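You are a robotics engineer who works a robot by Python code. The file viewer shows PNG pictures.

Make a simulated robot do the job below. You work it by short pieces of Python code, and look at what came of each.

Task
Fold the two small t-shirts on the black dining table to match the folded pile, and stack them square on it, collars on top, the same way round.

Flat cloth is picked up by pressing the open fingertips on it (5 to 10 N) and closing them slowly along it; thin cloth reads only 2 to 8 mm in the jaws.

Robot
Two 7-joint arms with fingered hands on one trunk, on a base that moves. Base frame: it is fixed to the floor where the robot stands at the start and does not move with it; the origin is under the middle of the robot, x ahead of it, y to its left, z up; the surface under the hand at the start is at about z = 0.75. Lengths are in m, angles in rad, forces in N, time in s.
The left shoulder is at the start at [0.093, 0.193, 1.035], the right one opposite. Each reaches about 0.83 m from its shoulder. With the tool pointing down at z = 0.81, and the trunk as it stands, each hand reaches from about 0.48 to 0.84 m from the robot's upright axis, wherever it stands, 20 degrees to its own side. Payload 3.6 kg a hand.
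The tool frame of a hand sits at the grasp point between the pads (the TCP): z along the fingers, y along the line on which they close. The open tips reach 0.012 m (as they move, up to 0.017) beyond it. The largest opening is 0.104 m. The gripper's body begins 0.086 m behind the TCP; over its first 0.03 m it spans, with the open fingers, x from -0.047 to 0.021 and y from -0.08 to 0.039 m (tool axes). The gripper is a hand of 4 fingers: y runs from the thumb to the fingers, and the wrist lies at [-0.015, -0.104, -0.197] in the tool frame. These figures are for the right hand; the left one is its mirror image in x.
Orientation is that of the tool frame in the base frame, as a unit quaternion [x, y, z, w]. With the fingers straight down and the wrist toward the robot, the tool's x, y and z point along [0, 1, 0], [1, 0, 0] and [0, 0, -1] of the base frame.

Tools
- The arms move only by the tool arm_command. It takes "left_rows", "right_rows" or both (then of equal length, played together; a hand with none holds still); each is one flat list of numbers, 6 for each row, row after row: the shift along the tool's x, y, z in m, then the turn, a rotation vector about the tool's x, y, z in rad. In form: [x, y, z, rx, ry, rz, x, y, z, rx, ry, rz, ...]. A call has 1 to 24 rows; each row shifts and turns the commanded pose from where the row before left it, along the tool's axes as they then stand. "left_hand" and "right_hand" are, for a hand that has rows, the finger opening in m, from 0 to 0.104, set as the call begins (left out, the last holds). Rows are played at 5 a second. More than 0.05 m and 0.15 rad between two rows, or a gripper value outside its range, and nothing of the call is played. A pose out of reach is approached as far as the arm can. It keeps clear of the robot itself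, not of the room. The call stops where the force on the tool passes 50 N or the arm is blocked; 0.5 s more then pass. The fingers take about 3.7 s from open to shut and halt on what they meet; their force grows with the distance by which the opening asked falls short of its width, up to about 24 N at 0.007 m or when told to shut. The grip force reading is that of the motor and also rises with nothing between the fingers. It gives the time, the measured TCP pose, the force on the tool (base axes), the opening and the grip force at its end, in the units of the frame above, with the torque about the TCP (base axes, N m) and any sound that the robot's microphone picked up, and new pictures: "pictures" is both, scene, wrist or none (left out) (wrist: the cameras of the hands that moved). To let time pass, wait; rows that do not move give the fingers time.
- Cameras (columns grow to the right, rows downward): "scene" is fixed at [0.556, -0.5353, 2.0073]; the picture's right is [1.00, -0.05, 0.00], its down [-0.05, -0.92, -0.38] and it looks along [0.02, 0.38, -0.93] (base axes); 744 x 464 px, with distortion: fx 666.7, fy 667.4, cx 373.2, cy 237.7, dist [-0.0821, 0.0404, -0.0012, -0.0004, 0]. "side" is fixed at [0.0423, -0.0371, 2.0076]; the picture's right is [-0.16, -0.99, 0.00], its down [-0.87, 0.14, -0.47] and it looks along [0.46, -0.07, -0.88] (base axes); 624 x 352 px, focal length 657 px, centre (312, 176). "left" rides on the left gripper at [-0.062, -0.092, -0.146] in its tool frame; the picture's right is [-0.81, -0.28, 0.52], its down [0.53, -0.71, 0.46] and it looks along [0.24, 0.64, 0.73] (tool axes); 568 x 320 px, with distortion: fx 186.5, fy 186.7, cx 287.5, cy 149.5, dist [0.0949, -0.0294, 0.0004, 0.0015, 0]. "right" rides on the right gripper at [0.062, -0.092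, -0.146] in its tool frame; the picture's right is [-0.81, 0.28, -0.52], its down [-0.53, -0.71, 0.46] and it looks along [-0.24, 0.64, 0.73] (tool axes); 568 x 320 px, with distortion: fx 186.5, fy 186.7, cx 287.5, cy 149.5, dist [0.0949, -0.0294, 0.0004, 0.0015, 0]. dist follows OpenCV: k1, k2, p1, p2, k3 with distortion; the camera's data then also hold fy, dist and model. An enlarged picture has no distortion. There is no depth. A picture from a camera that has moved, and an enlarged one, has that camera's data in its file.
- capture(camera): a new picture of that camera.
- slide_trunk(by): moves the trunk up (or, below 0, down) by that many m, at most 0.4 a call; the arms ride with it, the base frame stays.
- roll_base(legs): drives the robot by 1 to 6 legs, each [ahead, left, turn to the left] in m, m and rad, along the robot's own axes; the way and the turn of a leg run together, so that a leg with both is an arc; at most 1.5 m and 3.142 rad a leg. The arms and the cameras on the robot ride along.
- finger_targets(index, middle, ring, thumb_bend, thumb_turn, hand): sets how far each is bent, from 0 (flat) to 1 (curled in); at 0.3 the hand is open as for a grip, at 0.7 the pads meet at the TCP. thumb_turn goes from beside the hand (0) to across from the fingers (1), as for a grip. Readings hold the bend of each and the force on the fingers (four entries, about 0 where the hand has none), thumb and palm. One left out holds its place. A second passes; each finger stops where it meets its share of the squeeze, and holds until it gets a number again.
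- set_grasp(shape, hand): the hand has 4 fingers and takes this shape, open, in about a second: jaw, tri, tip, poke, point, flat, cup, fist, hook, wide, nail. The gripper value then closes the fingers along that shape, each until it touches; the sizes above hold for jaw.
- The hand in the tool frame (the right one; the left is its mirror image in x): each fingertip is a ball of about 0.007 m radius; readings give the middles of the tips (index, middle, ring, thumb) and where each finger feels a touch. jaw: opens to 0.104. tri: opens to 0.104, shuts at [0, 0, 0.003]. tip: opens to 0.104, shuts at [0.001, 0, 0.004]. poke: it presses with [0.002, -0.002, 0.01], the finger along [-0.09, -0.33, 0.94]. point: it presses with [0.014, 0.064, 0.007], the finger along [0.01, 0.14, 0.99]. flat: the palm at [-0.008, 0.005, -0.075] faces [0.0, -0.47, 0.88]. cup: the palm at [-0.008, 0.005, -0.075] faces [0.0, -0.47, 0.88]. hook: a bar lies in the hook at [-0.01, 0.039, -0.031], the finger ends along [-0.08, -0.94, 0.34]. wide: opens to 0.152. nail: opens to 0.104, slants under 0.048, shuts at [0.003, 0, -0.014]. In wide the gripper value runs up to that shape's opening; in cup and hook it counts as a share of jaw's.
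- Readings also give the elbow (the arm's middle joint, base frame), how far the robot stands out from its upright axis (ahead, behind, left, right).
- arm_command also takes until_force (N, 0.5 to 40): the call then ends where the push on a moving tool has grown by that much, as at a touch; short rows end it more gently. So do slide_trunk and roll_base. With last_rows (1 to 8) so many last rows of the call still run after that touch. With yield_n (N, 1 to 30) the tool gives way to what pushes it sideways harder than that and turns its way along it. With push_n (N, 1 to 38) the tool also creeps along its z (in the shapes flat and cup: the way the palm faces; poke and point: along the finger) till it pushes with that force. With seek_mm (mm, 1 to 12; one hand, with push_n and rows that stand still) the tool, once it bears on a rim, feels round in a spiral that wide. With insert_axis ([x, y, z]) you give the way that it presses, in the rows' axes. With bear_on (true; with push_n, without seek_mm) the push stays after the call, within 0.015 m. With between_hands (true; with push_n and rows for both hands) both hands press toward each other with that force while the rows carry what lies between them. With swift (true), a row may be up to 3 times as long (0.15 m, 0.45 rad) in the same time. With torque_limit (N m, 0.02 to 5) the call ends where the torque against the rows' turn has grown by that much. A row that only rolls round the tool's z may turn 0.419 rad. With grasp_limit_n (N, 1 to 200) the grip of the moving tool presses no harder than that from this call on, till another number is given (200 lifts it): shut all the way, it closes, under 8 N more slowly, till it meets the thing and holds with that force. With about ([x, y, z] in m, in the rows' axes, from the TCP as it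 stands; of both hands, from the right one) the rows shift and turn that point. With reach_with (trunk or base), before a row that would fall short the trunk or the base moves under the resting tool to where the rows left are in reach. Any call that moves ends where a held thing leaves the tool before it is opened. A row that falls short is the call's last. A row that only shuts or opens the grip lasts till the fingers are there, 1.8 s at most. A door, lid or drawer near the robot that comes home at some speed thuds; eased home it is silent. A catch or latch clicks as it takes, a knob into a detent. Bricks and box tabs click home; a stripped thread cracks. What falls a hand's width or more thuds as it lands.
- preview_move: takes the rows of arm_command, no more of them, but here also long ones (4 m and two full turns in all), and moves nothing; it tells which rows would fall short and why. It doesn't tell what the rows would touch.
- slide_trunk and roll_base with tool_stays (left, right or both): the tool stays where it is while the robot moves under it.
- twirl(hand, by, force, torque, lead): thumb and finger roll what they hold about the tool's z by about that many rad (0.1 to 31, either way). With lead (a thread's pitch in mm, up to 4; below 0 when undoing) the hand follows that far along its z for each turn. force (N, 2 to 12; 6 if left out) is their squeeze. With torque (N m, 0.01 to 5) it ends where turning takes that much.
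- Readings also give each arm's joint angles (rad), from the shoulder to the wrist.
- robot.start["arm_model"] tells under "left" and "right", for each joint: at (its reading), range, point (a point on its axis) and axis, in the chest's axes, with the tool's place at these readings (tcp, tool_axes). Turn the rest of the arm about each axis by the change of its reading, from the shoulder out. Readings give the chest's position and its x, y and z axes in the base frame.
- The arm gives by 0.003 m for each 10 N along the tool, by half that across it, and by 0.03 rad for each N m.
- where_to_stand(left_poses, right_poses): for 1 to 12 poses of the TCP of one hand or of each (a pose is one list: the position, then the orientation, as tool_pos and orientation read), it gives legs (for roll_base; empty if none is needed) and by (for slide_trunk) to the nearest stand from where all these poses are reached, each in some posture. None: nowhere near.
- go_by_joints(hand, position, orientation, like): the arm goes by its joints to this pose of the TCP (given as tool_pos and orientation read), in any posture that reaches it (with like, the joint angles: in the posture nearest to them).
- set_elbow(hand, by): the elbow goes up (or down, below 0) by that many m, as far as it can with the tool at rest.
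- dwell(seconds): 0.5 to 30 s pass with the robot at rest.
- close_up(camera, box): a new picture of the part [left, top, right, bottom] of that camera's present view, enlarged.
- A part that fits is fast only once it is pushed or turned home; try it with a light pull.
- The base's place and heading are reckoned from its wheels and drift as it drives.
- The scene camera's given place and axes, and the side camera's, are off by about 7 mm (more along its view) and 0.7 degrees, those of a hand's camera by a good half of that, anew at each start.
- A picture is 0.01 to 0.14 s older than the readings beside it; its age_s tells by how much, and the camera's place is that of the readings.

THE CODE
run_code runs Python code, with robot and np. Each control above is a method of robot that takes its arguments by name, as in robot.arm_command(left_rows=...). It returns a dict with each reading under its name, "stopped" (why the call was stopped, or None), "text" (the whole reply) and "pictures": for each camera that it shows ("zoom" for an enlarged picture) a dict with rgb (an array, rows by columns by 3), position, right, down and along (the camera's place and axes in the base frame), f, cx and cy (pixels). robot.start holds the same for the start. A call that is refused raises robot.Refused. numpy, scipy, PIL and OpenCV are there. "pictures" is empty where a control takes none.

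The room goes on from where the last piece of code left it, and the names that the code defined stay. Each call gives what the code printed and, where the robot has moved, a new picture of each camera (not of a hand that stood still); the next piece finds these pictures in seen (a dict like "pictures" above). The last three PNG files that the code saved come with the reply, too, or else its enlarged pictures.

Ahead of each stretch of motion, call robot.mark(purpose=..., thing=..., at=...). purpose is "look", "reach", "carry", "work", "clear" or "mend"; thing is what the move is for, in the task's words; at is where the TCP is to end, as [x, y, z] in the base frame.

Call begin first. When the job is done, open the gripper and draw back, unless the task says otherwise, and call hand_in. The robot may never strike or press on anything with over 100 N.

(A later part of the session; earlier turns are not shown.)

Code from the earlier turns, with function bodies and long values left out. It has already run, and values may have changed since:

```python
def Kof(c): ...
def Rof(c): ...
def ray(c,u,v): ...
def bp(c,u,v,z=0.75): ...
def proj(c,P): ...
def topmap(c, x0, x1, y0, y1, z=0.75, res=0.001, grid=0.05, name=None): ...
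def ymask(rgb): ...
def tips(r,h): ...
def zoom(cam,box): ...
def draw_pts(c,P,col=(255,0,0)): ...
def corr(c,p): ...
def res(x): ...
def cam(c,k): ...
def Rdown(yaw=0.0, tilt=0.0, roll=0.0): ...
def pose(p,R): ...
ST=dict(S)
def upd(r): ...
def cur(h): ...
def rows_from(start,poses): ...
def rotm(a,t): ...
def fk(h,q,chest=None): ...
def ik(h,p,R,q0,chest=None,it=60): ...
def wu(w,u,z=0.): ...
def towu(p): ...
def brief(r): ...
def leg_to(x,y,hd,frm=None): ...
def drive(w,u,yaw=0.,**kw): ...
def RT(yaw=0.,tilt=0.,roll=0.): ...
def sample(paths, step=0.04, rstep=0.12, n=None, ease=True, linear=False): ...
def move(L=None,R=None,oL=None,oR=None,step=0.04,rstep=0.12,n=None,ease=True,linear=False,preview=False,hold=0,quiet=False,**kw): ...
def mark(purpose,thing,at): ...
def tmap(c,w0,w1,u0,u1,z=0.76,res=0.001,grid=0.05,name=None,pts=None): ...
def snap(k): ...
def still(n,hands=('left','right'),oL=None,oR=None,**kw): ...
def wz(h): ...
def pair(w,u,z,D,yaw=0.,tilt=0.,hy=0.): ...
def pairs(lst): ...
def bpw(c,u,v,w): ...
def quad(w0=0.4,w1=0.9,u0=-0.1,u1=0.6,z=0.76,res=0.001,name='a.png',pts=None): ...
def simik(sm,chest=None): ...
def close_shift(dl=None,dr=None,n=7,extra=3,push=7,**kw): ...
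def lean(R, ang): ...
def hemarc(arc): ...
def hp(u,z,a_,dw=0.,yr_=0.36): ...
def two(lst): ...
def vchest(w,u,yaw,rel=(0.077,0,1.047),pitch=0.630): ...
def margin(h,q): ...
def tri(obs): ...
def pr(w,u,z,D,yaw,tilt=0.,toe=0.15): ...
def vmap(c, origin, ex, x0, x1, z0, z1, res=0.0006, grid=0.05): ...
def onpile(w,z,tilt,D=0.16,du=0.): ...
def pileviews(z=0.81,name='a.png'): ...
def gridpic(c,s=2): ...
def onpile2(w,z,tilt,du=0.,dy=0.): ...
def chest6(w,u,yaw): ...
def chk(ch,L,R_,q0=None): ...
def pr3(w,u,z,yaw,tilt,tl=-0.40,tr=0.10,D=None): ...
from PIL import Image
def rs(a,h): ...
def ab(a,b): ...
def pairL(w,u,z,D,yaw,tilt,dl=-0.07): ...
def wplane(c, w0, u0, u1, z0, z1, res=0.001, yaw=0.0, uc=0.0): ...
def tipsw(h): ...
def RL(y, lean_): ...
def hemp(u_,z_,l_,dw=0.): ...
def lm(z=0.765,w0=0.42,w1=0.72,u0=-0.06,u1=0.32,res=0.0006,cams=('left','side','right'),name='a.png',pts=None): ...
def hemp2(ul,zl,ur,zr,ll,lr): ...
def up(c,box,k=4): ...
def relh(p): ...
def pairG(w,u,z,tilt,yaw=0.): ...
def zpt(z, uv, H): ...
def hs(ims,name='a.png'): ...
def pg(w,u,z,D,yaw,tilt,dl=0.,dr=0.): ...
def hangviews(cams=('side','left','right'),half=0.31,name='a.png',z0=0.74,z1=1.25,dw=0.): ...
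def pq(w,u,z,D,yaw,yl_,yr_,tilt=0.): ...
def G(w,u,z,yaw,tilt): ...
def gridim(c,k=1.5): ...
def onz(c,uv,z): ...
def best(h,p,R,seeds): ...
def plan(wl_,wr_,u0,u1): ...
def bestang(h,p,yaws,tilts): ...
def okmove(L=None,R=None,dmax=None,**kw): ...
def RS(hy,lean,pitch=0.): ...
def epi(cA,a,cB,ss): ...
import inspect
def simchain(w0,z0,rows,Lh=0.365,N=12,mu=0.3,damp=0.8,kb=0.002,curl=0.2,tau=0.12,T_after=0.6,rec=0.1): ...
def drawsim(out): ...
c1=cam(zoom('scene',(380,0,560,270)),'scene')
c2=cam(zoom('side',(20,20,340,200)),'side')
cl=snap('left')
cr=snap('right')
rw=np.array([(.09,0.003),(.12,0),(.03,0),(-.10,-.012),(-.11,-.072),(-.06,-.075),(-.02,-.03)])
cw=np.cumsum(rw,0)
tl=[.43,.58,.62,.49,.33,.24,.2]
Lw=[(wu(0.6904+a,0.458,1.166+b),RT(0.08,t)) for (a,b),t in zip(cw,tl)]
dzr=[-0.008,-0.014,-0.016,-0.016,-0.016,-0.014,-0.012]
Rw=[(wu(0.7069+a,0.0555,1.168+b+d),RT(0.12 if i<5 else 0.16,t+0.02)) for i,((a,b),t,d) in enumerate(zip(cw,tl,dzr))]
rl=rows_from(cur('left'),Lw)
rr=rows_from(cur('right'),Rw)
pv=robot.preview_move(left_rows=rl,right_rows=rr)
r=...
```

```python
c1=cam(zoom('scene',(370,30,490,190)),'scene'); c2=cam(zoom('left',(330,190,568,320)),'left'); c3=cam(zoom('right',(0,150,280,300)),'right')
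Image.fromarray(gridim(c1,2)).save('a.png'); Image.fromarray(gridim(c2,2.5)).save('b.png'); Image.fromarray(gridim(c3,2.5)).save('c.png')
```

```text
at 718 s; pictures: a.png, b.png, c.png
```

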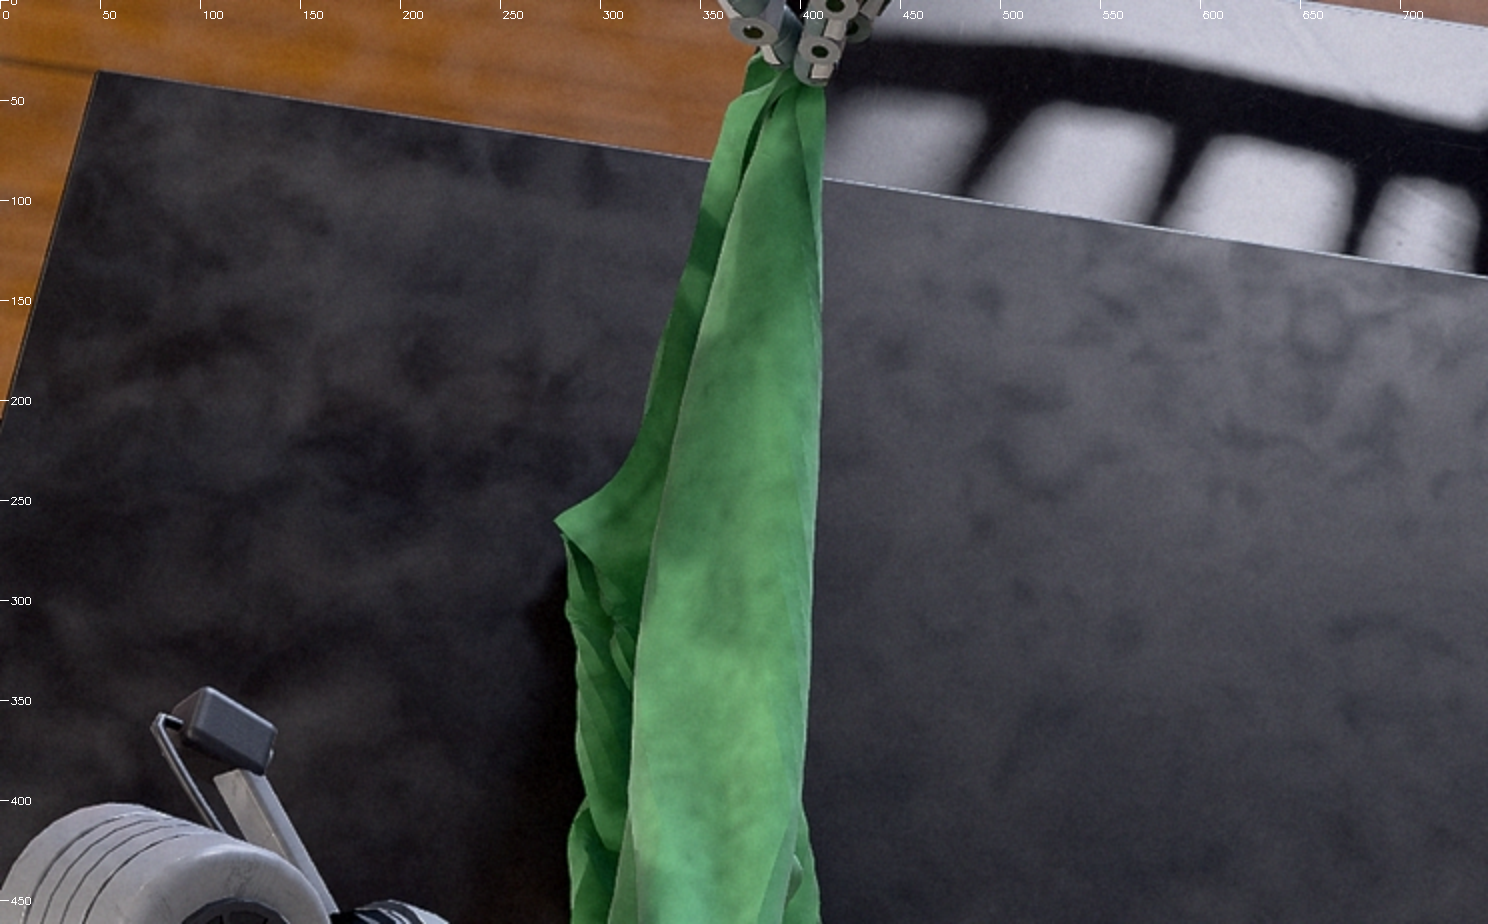

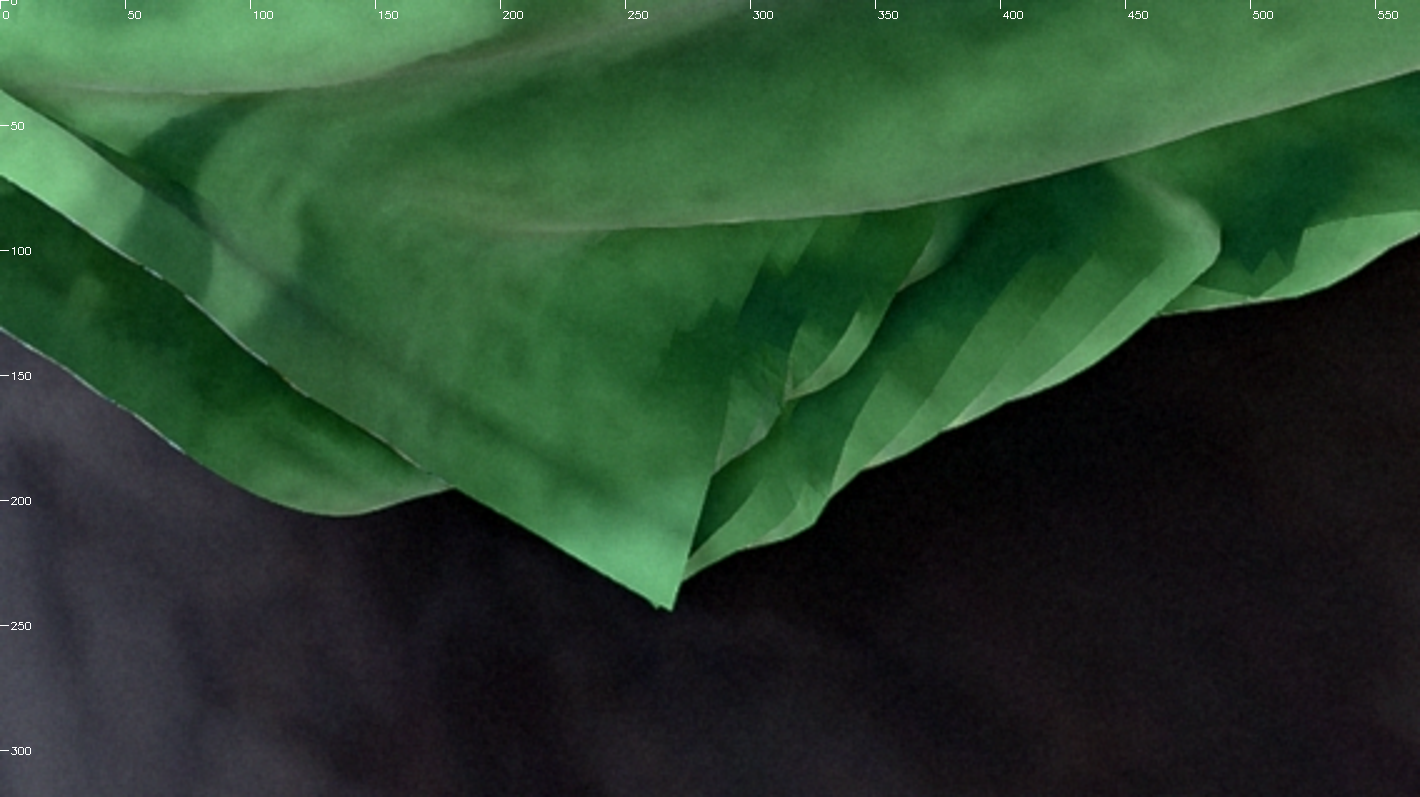

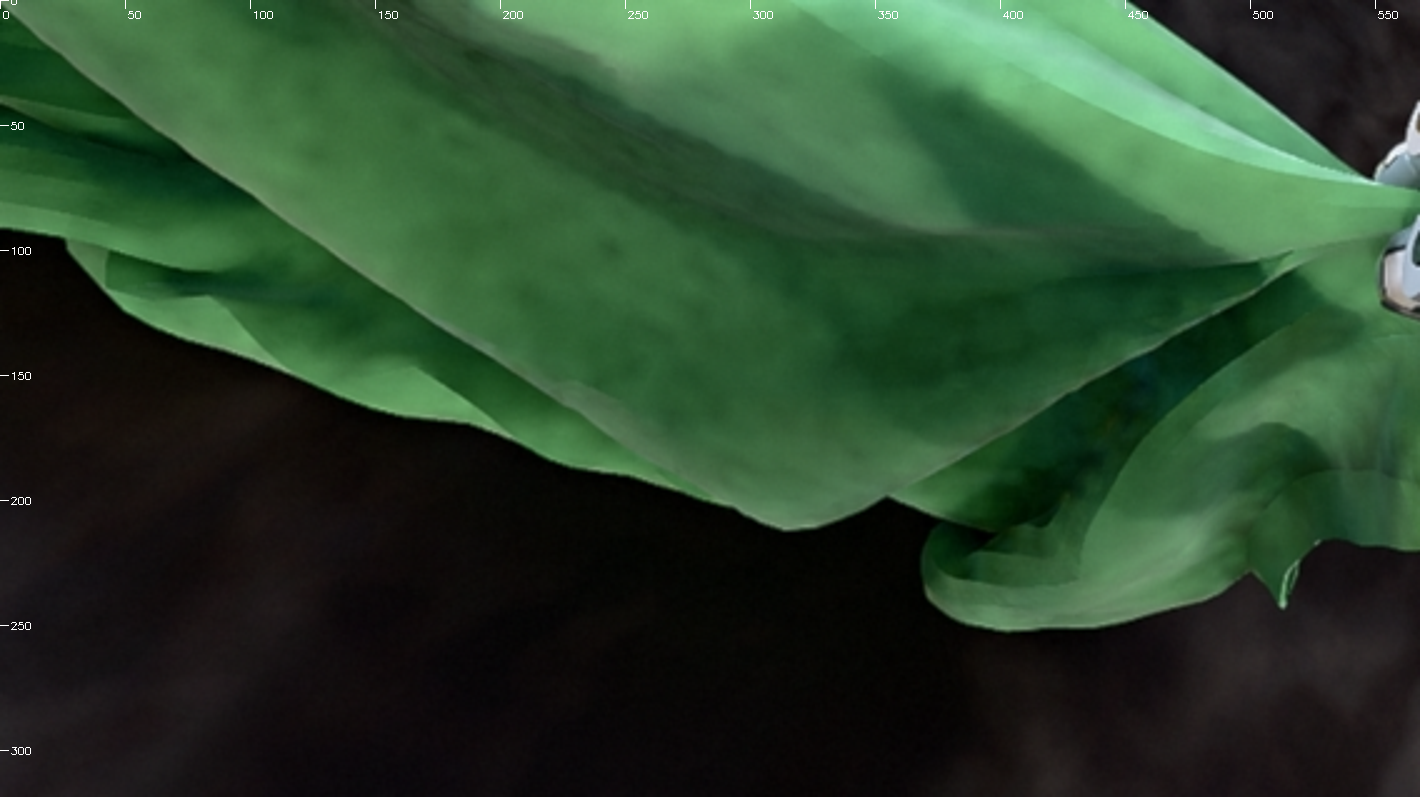

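```python
print(tri([(c1,(278,260)),(c2,(267,242))]))
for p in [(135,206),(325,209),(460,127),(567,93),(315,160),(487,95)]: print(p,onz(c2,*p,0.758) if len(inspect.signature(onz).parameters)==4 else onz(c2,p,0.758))
```

```text
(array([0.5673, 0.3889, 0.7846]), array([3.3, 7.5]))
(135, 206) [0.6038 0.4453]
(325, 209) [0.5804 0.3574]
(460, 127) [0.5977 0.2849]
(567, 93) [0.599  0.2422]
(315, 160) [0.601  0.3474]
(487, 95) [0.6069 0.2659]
at 718 s; pictures: none, as the robot has not moved
```

```python
mark('carry','green t-shirt',wu(0.39,0.457,0.80))
r=drive(-0.06,0.235,0.,tool_stays='both')
pl,pr_=towu(cur('left')[0]),towu(cur('right')[0]); print(pl,pr_,np.linalg.norm(cur('left')[0]-cur('right')[0]))
if not r['stopped']:
    Lp=[(0.56,0.457,0.905,.15),(0.47,0.457,0.84,.08),(0.395,0.457,0.81,.0)]
    Rp=[(0.585,0.056,0.90,.18),(0.505,0.057,0.84,.1),(0.44,0.058,0.81,.03)]
    r=okmove(L=[(wu(*x[:3]),RT(0.08,x[3])) for x in Lp],R=[(wu(*x[:3]),RT(0.2,x[3])) for x in Rp],dmax=0.408,step=0.035)
    if r: quad(0.3,0.9,-0.12,0.6,res=0.001)
```

```text
stopped: None | t 722.3 | base [-0.0001, 0.2454, -0.238] | chest [0.0623, 0.2277, 1.1044]
  left wu [0.6418 0.4566] z 0.9798 yawT 0.08 F [0.2, -0.6, -0.2] open 0.0 grip 24.2 ff [0.0, 0.0, 0.0, 0.0, 0.0, 0.0] q [2.29, 0.77, -1.59, 1.48, 1.02, -1.09, 0.93]
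  right wu [0.6584 0.0548] z 0.9696 yawT 0.16 F [0.3, 0.8, -0.2] open 0.0 grip 24.7 ff [0.0, 0.1, 0.0, 0.1, 0.0, 0.0] q [1.98, 0.68, -1.14, 1.4, 0.95, -1.09, 0.55]
[0.64181826 0.45657448] [0.65842489 0.05483934] 0.40220758322040623
stopped: None | t 725.6 | base [-0.0002, 0.2454, -0.238] | chest [0.0621, 0.2277, 1.1044]
  left wu [0.3948 0.4574] z 0.8095 yawT 0.08 F [0.3, -0.8, 0.4] open 0.0 grip 24.2 ff [0.0, 0.0, 0.1, 0.0, 0.0, 0.0] q [2.0, 1.22, -1.76, 2.36, 0.64, -1.23, 1.43]
  right wu [0.4396 0.0581] z 0.8099 yawT 0.20 F [0.6, 0.7, -0.1] open 0.0 grip 24.2 ff [0.1, 0.1, 0.0, 0.1, 0.0, 0.0] q [1.57, 1.08, -1.23, 2.2, 0.72, -1.17, 0.97]
at 726 s; pictures: scene, right, left, side, a.png
```

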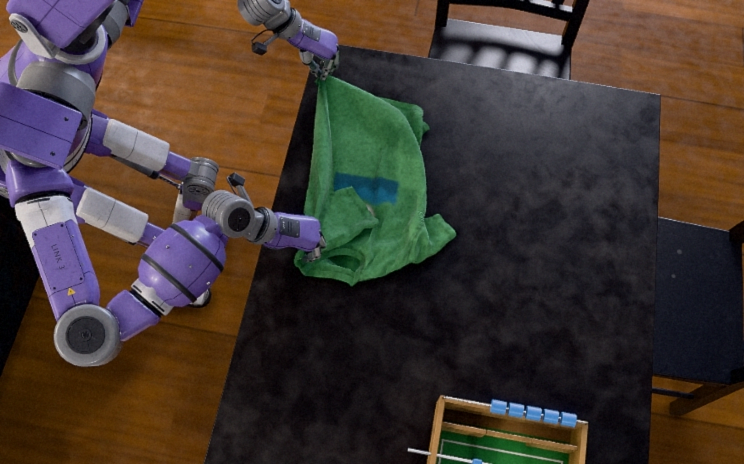

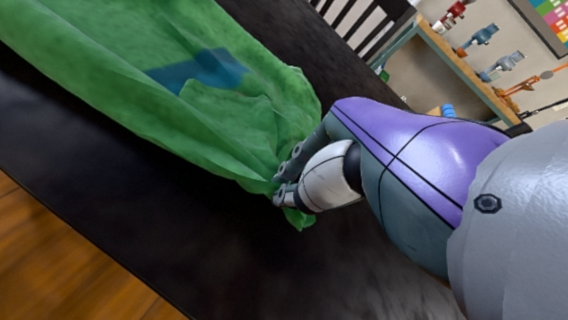

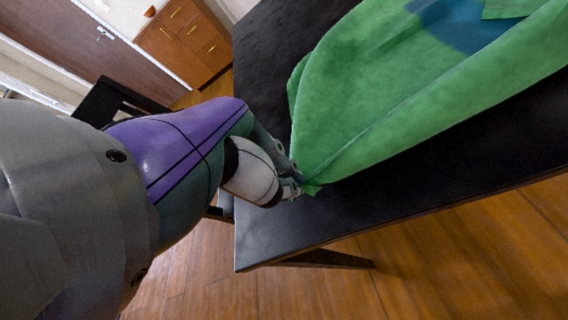

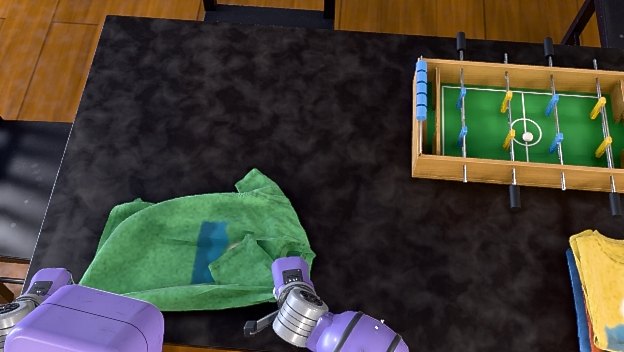

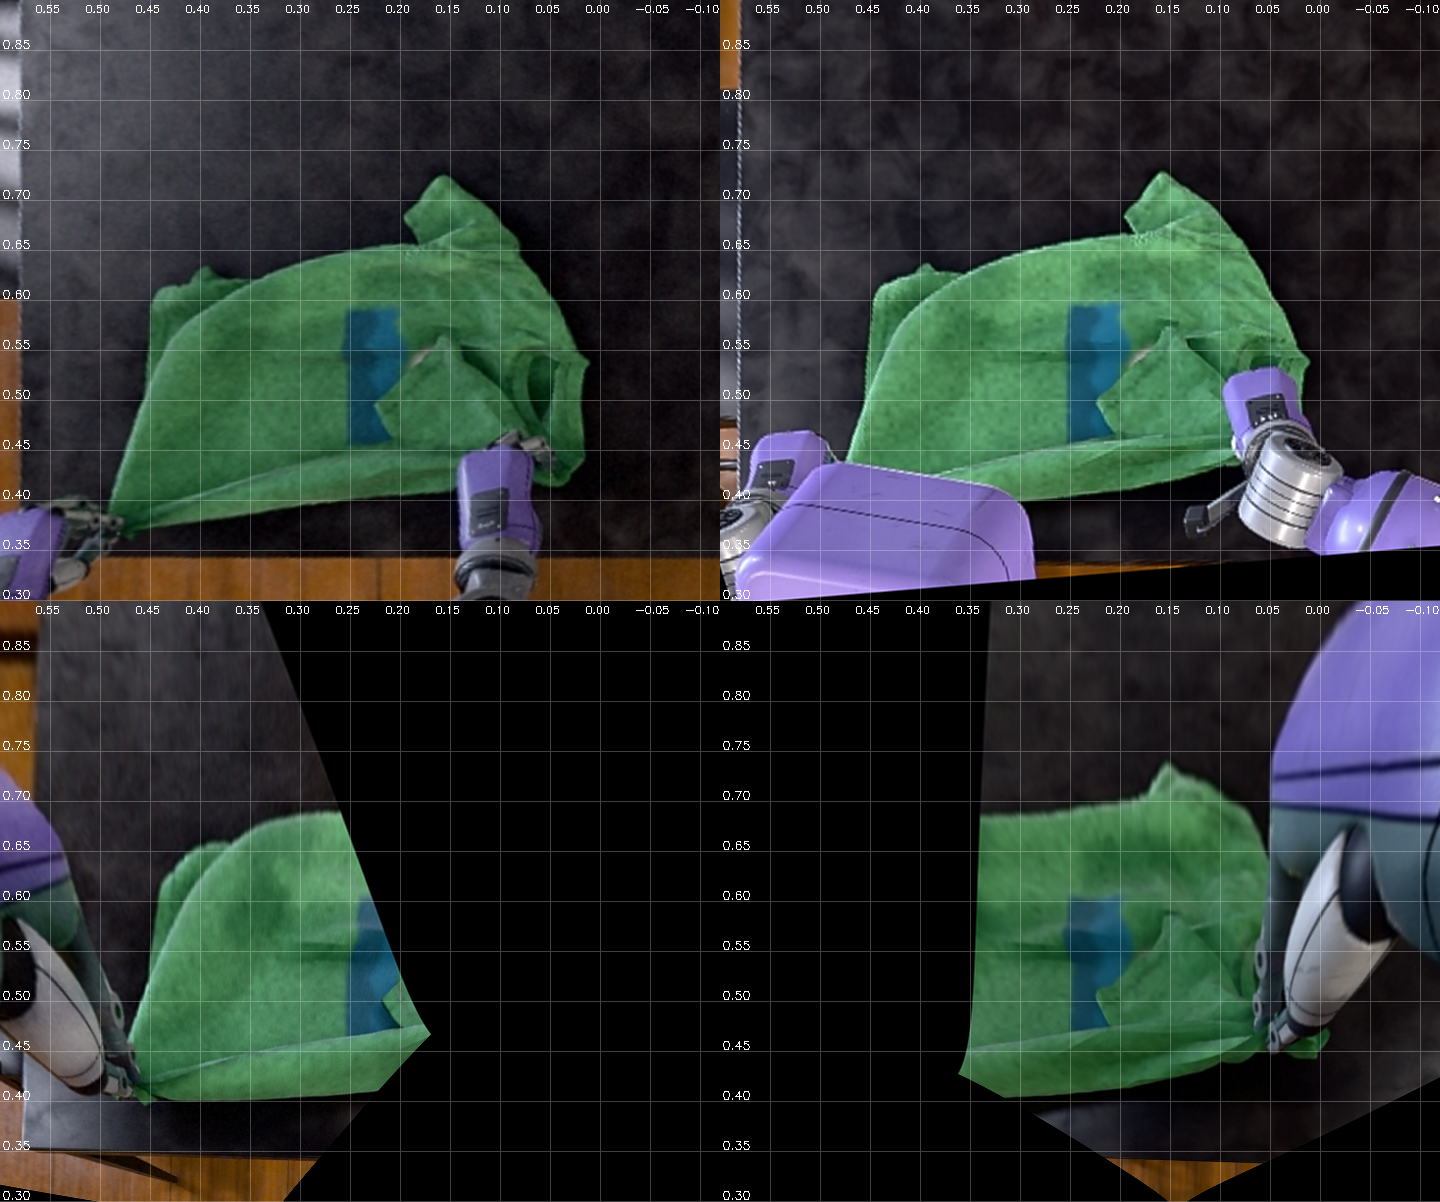

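```python
mark('carry','green t-shirt',wu(0.265,0.457,0.81))
r=drive(-0.19,0.235,0.)
quad(0.2,0.8,-0.12,0.6,res=0.001)
```

```text
stopped: None | t 728.0 | base [-0.1253, 0.2711, -0.239] | chest [-0.0635, 0.255, 1.1045]
  left wu [0.2677 0.4521] z 0.8102 yawT 0.08 F [0.4, -0.4, 0.1] open 0.0 grip 24.4 ff [0.0, 0.0, 0.0, 0.0, 0.0, 0.0] q [2.0, 1.22, -1.76, 2.36, 0.65, -1.23, 1.43]
  right wu [0.3107 0.0526] z 0.811 yawT 0.20 F [0.5, 0.6, 0.3] open 0.0 grip 24.3 ff [0.1, 0.0, 0.0, 0.0, 0.0, 0.1] q [1.57, 1.08, -1.22, 2.2, 0.71, -1.16, 0.98]
at 728 s; pictures: scene, right, left, side, a.png
```

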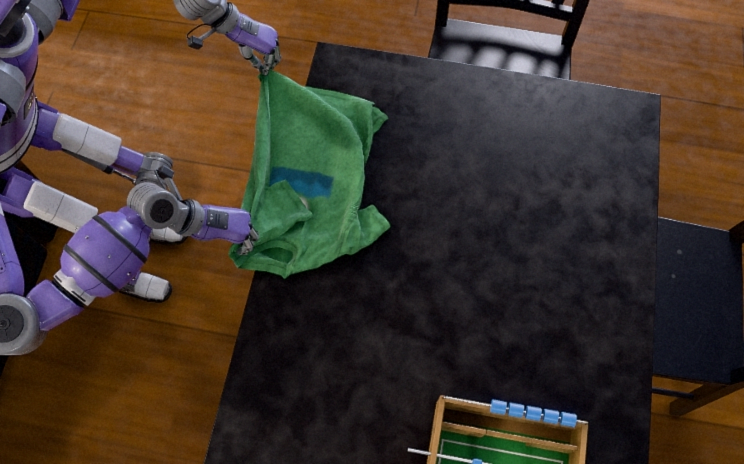

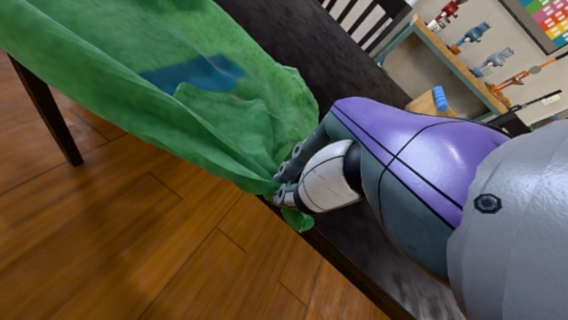

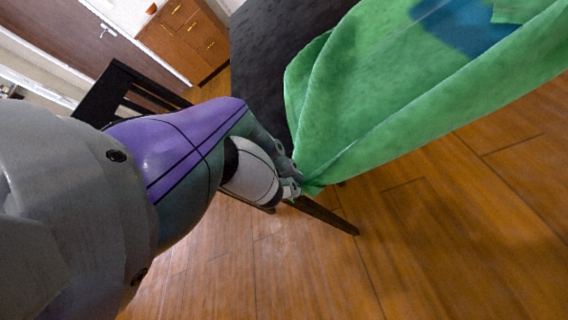

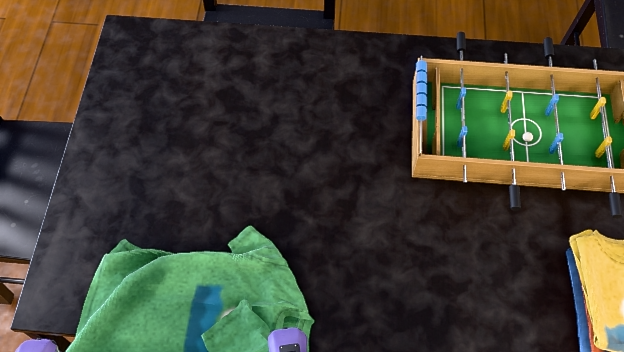

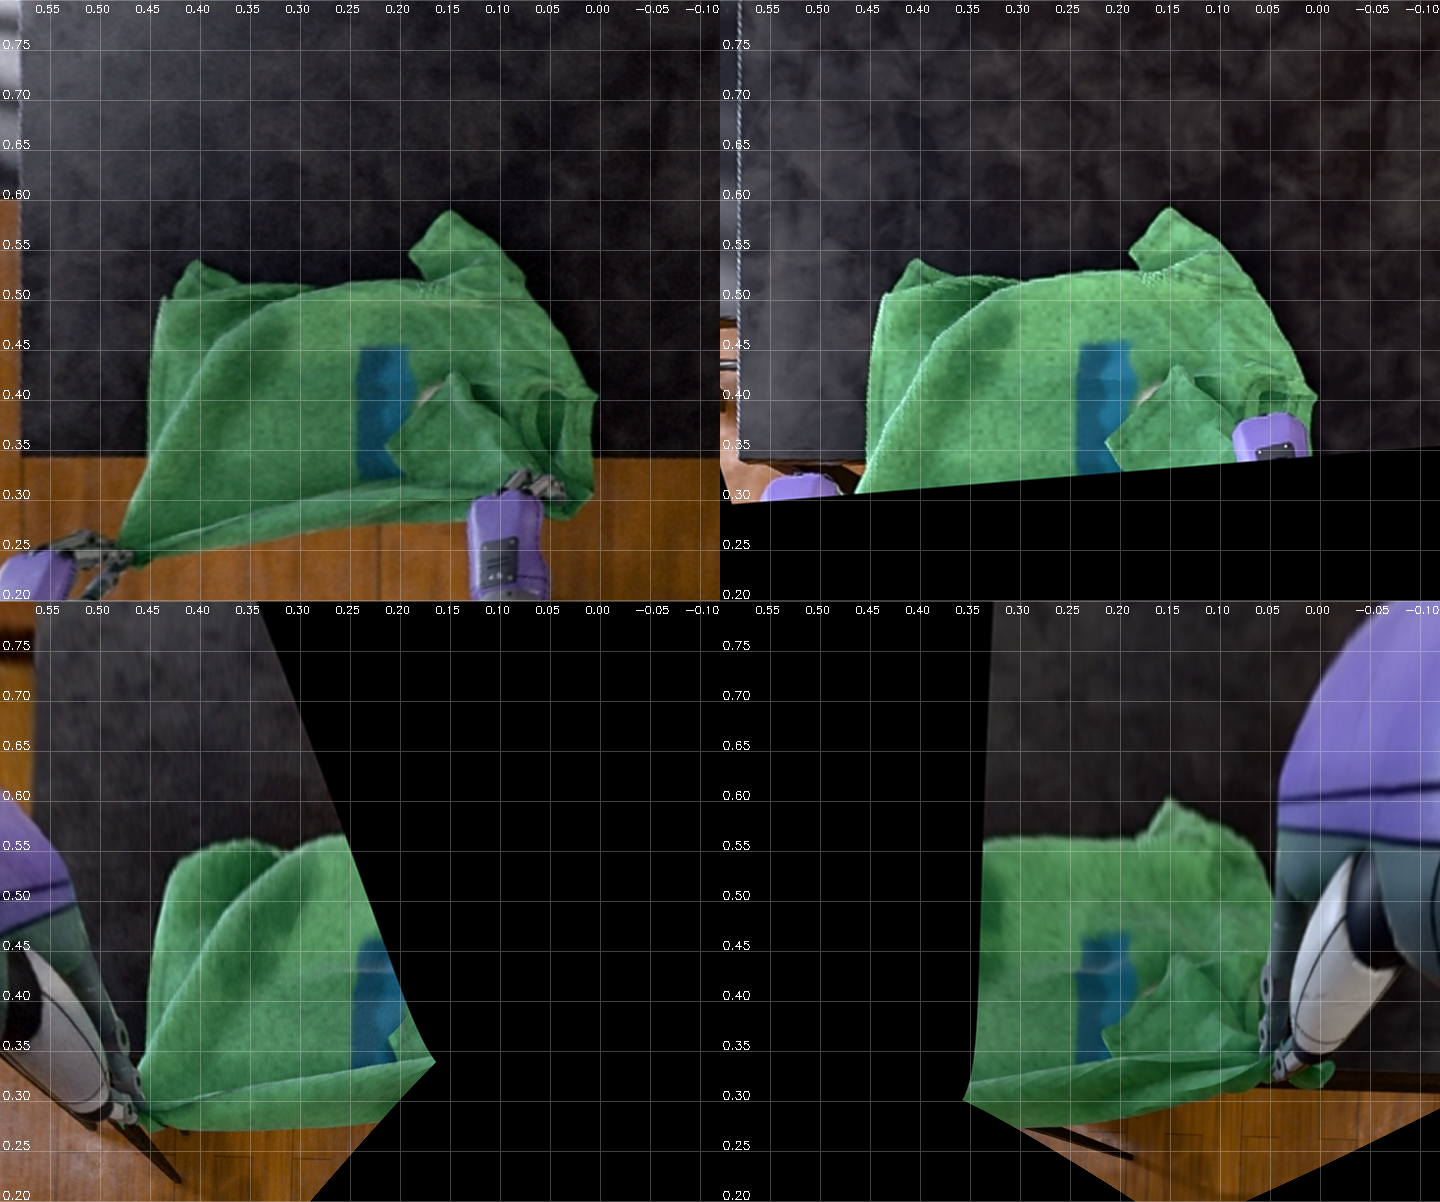

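```python
mark('mend','green t-shirt',wu(0.40,0.455,0.78))
r=drive(-0.06,0.235,0.)
quad(0.25,0.85,-0.12,0.6,res=0.001)
```

```text
stopped: None | t 729.8 | base [-0.0069, 0.2382, -0.247] | chest [0.0594, 0.2256, 1.1044]
  left wu [0.3942 0.4518] z 0.8097 yawT 0.08 F [0.3, -0.8, 0.1] open 0.0 grip 24.1 ff [0.0, 0.0, 0.1, 0.0, 0.1, 0.0] q [2.0, 1.22, -1.76, 2.36, 0.65, -1.23, 1.43]
  right wu [0.4362 0.0523] z 0.8104 yawT 0.20 F [0.4, 0.4, -0.1] open 0.0 grip 23.9 ff [0.0, 0.0, 0.0, 0.0, 0.0, 0.0] q [1.57, 1.08, -1.22, 2.2, 0.72, -1.16, 0.98]
at 730 s; pictures: scene, right, left, side, a.png
```

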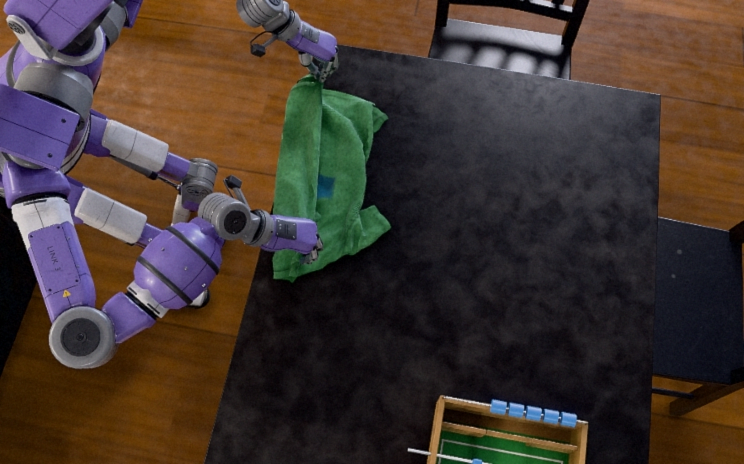

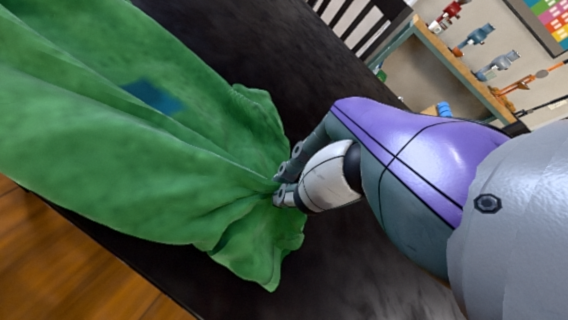

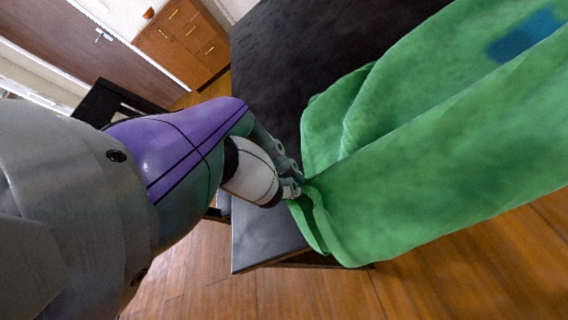

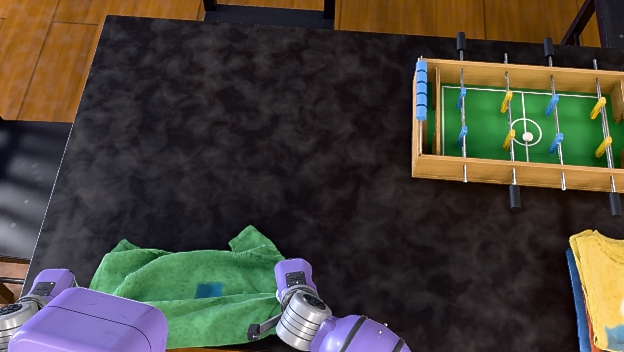

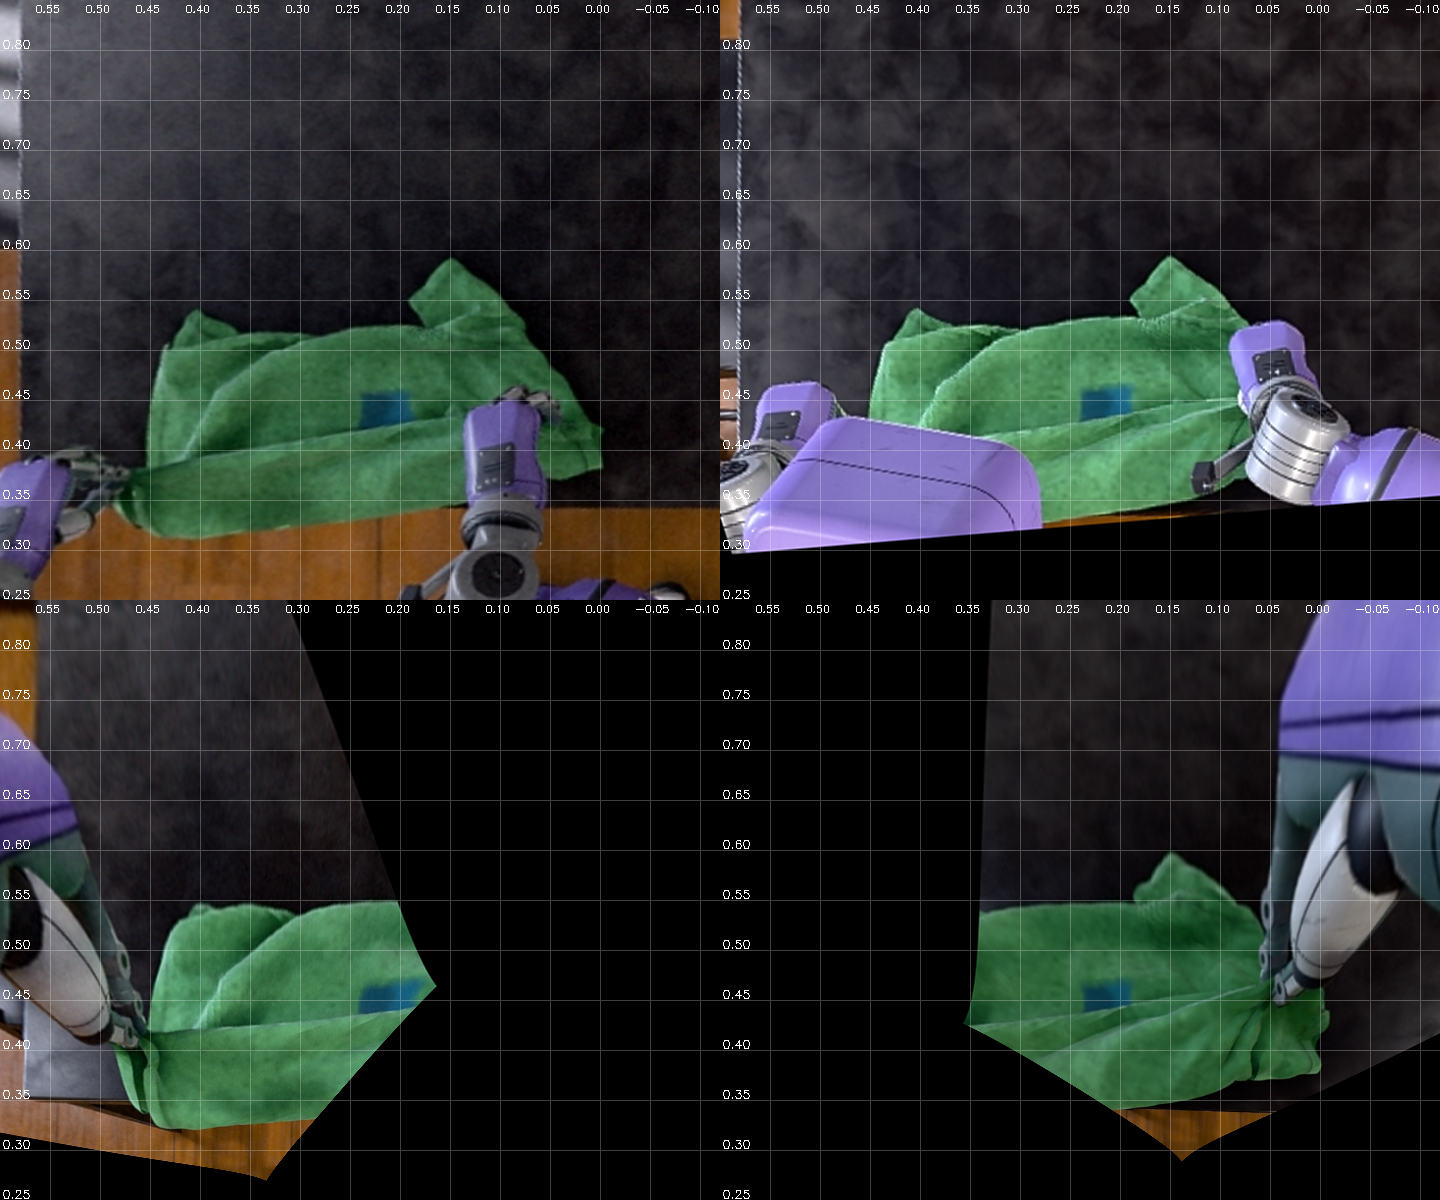

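```python
c1=cam(zoom('scene',(325,75,415,165)),'scene'); c2=cam(zoom('side',(85,220,215,295)),'side')
c3=cam(zoom('scene',(325,180,415,260)),'scene'); c4=cam(zoom('side',(200,210,320,280)),'side')
Image.fromarray(np.vstack([np.hstack([gridim(c1,1.25)[:440],gridim(c2,1.25)[:440]]),np.hstack([gridim(c3,1.25)[:440],gridim(c4,1.25)[:440]])])).save('a.png')
Image.fromarray(gridim(c1,2)).save('b.png'); Image.fromarray(gridim(c2,2)).save('c.png')
```

```text
at 730 s; pictures: a.png, b.png, c.png
```

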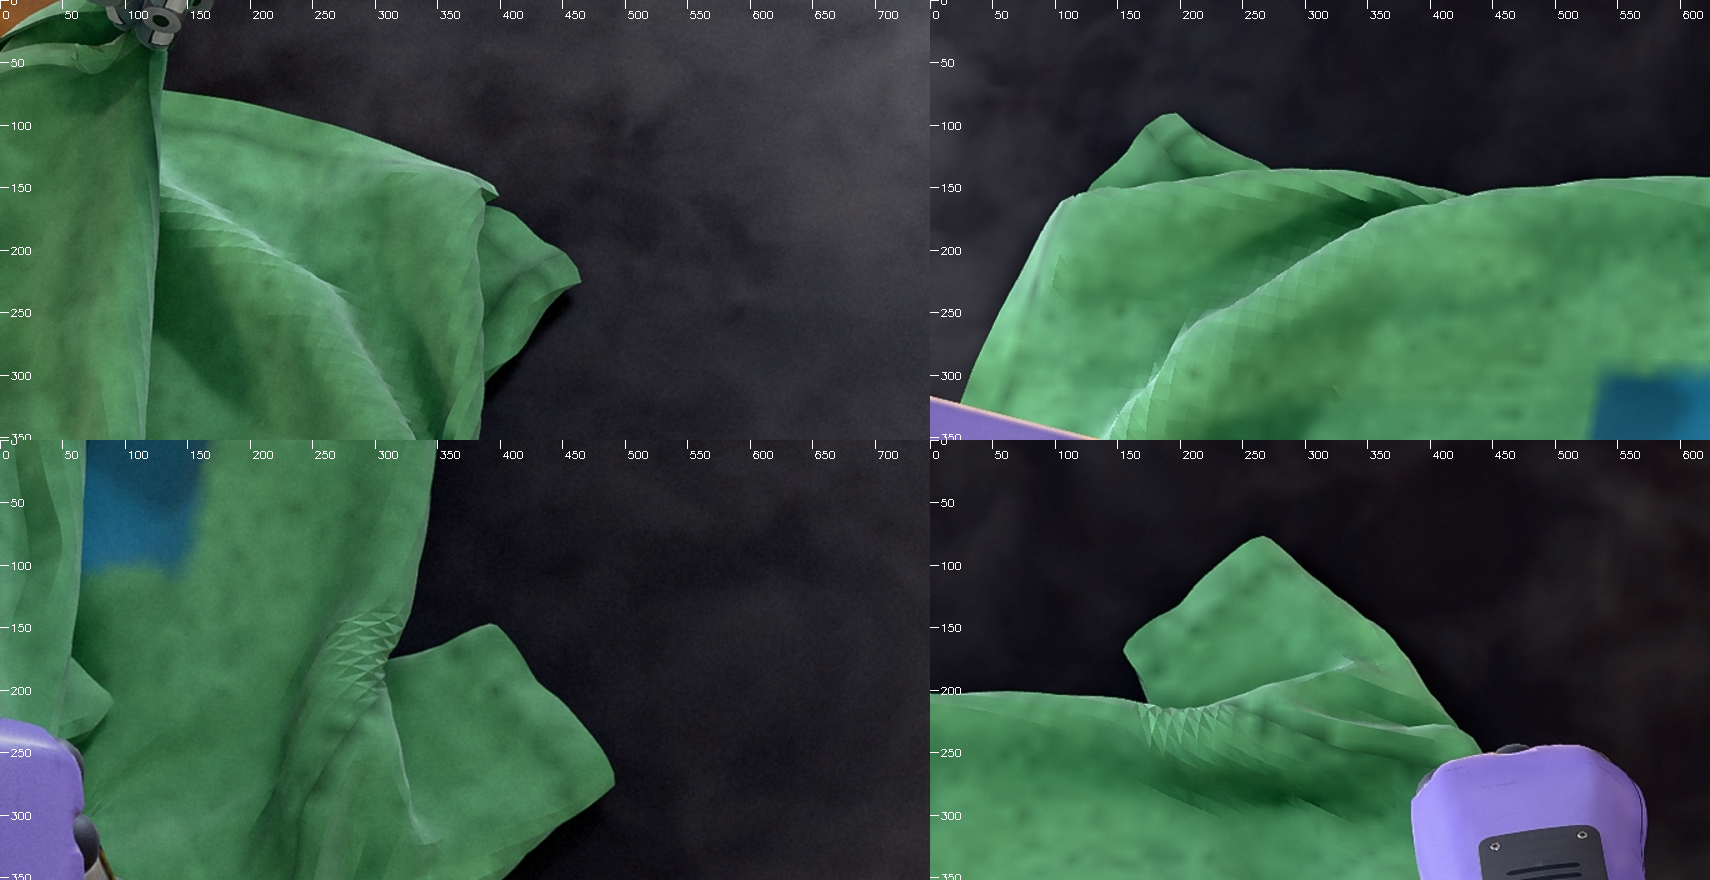

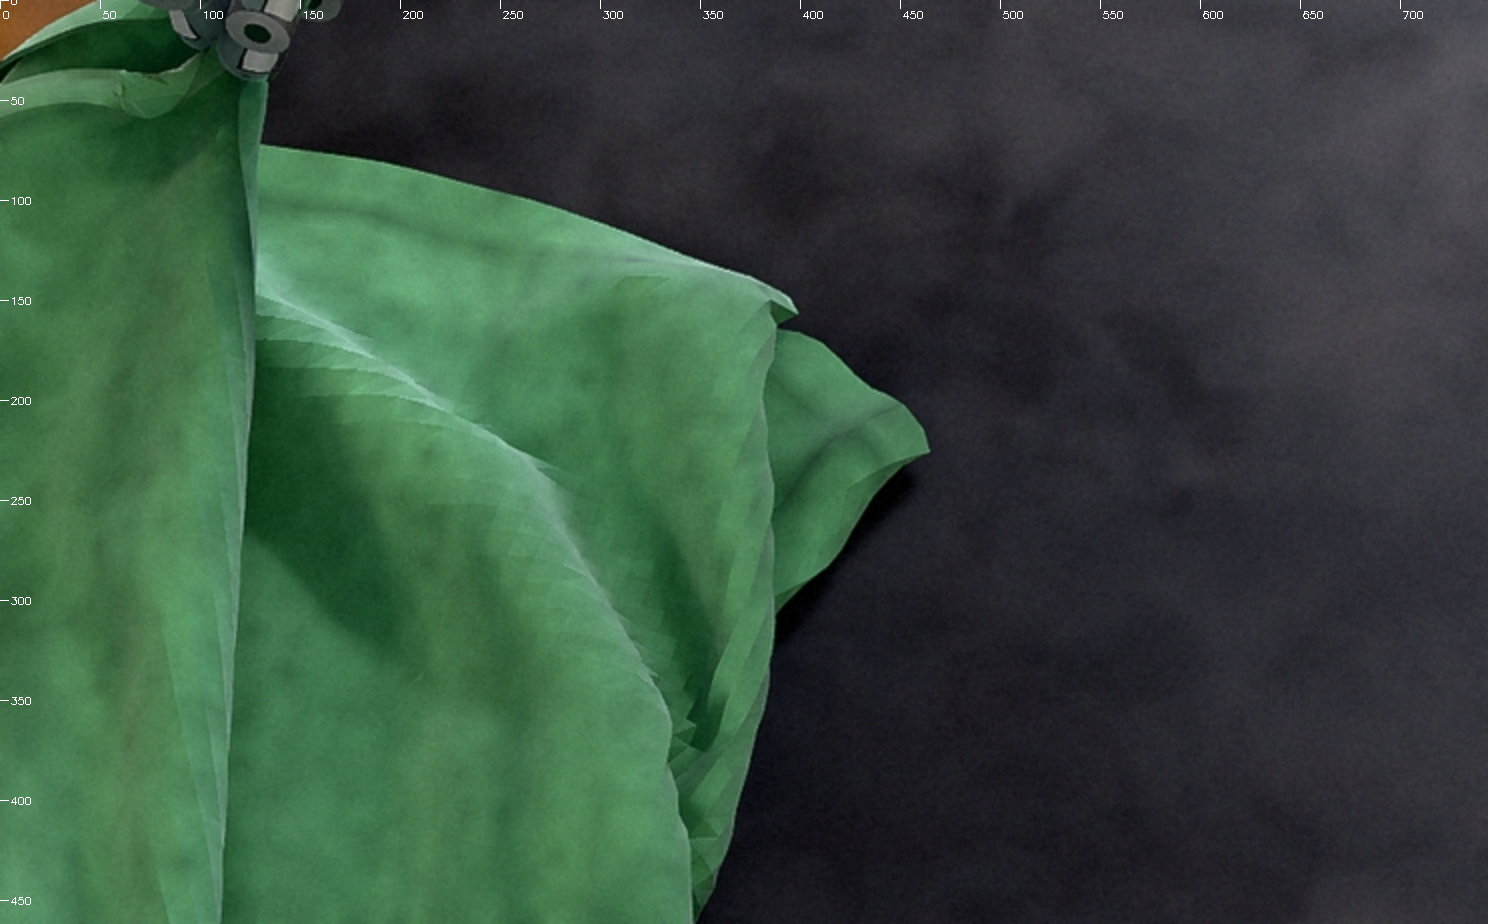

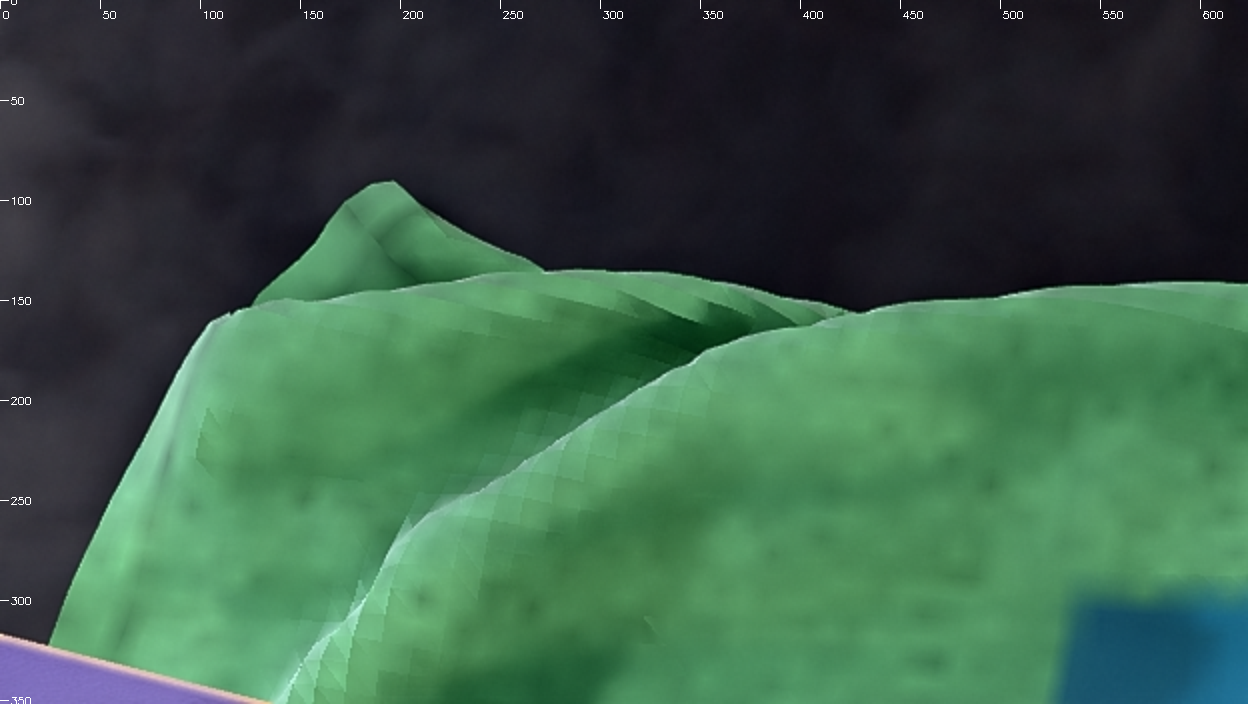

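```python
for a,b in [((464,225),(196,90)),((447,203),(172,103)),((398,156),(112,158)),((430,211),(186,118)),((388,305),(272,135))]: print(tri([(c1,a),(c2,b)]),onz(c1,a,0.76))
for a,b in [((491,274),(266,77)),((395,148),(155,168)),((340,318),(338,177)),((308,177),(175,210))]: print(tri([(c3,a),(c4,b)]),onz(c3,a,0.76))
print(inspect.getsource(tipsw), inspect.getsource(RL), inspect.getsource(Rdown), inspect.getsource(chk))
print(ST['left_fingertips'],ST['right_fingertips'])
```

```text
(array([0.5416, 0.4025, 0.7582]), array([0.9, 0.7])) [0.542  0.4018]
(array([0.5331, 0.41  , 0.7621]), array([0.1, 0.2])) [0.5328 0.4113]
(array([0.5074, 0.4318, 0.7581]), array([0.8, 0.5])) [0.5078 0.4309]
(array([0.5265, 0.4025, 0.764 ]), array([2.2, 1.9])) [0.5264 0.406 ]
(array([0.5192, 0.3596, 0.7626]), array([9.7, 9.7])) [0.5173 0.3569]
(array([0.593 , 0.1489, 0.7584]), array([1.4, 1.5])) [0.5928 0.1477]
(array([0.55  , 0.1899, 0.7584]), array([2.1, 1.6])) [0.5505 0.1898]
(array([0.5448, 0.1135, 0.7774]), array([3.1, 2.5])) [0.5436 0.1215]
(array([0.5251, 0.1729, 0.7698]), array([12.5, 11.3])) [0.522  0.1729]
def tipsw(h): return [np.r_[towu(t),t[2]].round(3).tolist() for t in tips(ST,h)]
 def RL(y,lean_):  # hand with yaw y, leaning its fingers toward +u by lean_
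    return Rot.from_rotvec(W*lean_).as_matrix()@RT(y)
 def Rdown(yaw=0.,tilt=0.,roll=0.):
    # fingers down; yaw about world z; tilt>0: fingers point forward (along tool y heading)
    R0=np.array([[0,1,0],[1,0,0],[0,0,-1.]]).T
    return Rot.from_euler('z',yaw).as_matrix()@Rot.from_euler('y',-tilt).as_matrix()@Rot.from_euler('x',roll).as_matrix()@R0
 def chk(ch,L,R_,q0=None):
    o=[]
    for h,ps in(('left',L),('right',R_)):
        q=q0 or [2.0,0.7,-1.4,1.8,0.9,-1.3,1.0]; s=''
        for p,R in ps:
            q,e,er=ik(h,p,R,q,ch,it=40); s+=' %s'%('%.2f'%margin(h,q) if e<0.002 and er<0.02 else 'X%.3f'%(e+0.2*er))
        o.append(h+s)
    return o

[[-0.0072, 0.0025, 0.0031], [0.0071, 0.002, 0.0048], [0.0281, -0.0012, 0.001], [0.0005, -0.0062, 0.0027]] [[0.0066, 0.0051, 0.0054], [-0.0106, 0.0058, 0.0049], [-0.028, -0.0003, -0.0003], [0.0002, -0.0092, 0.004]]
at 730 s; pictures: none, as the robot has not moved
```

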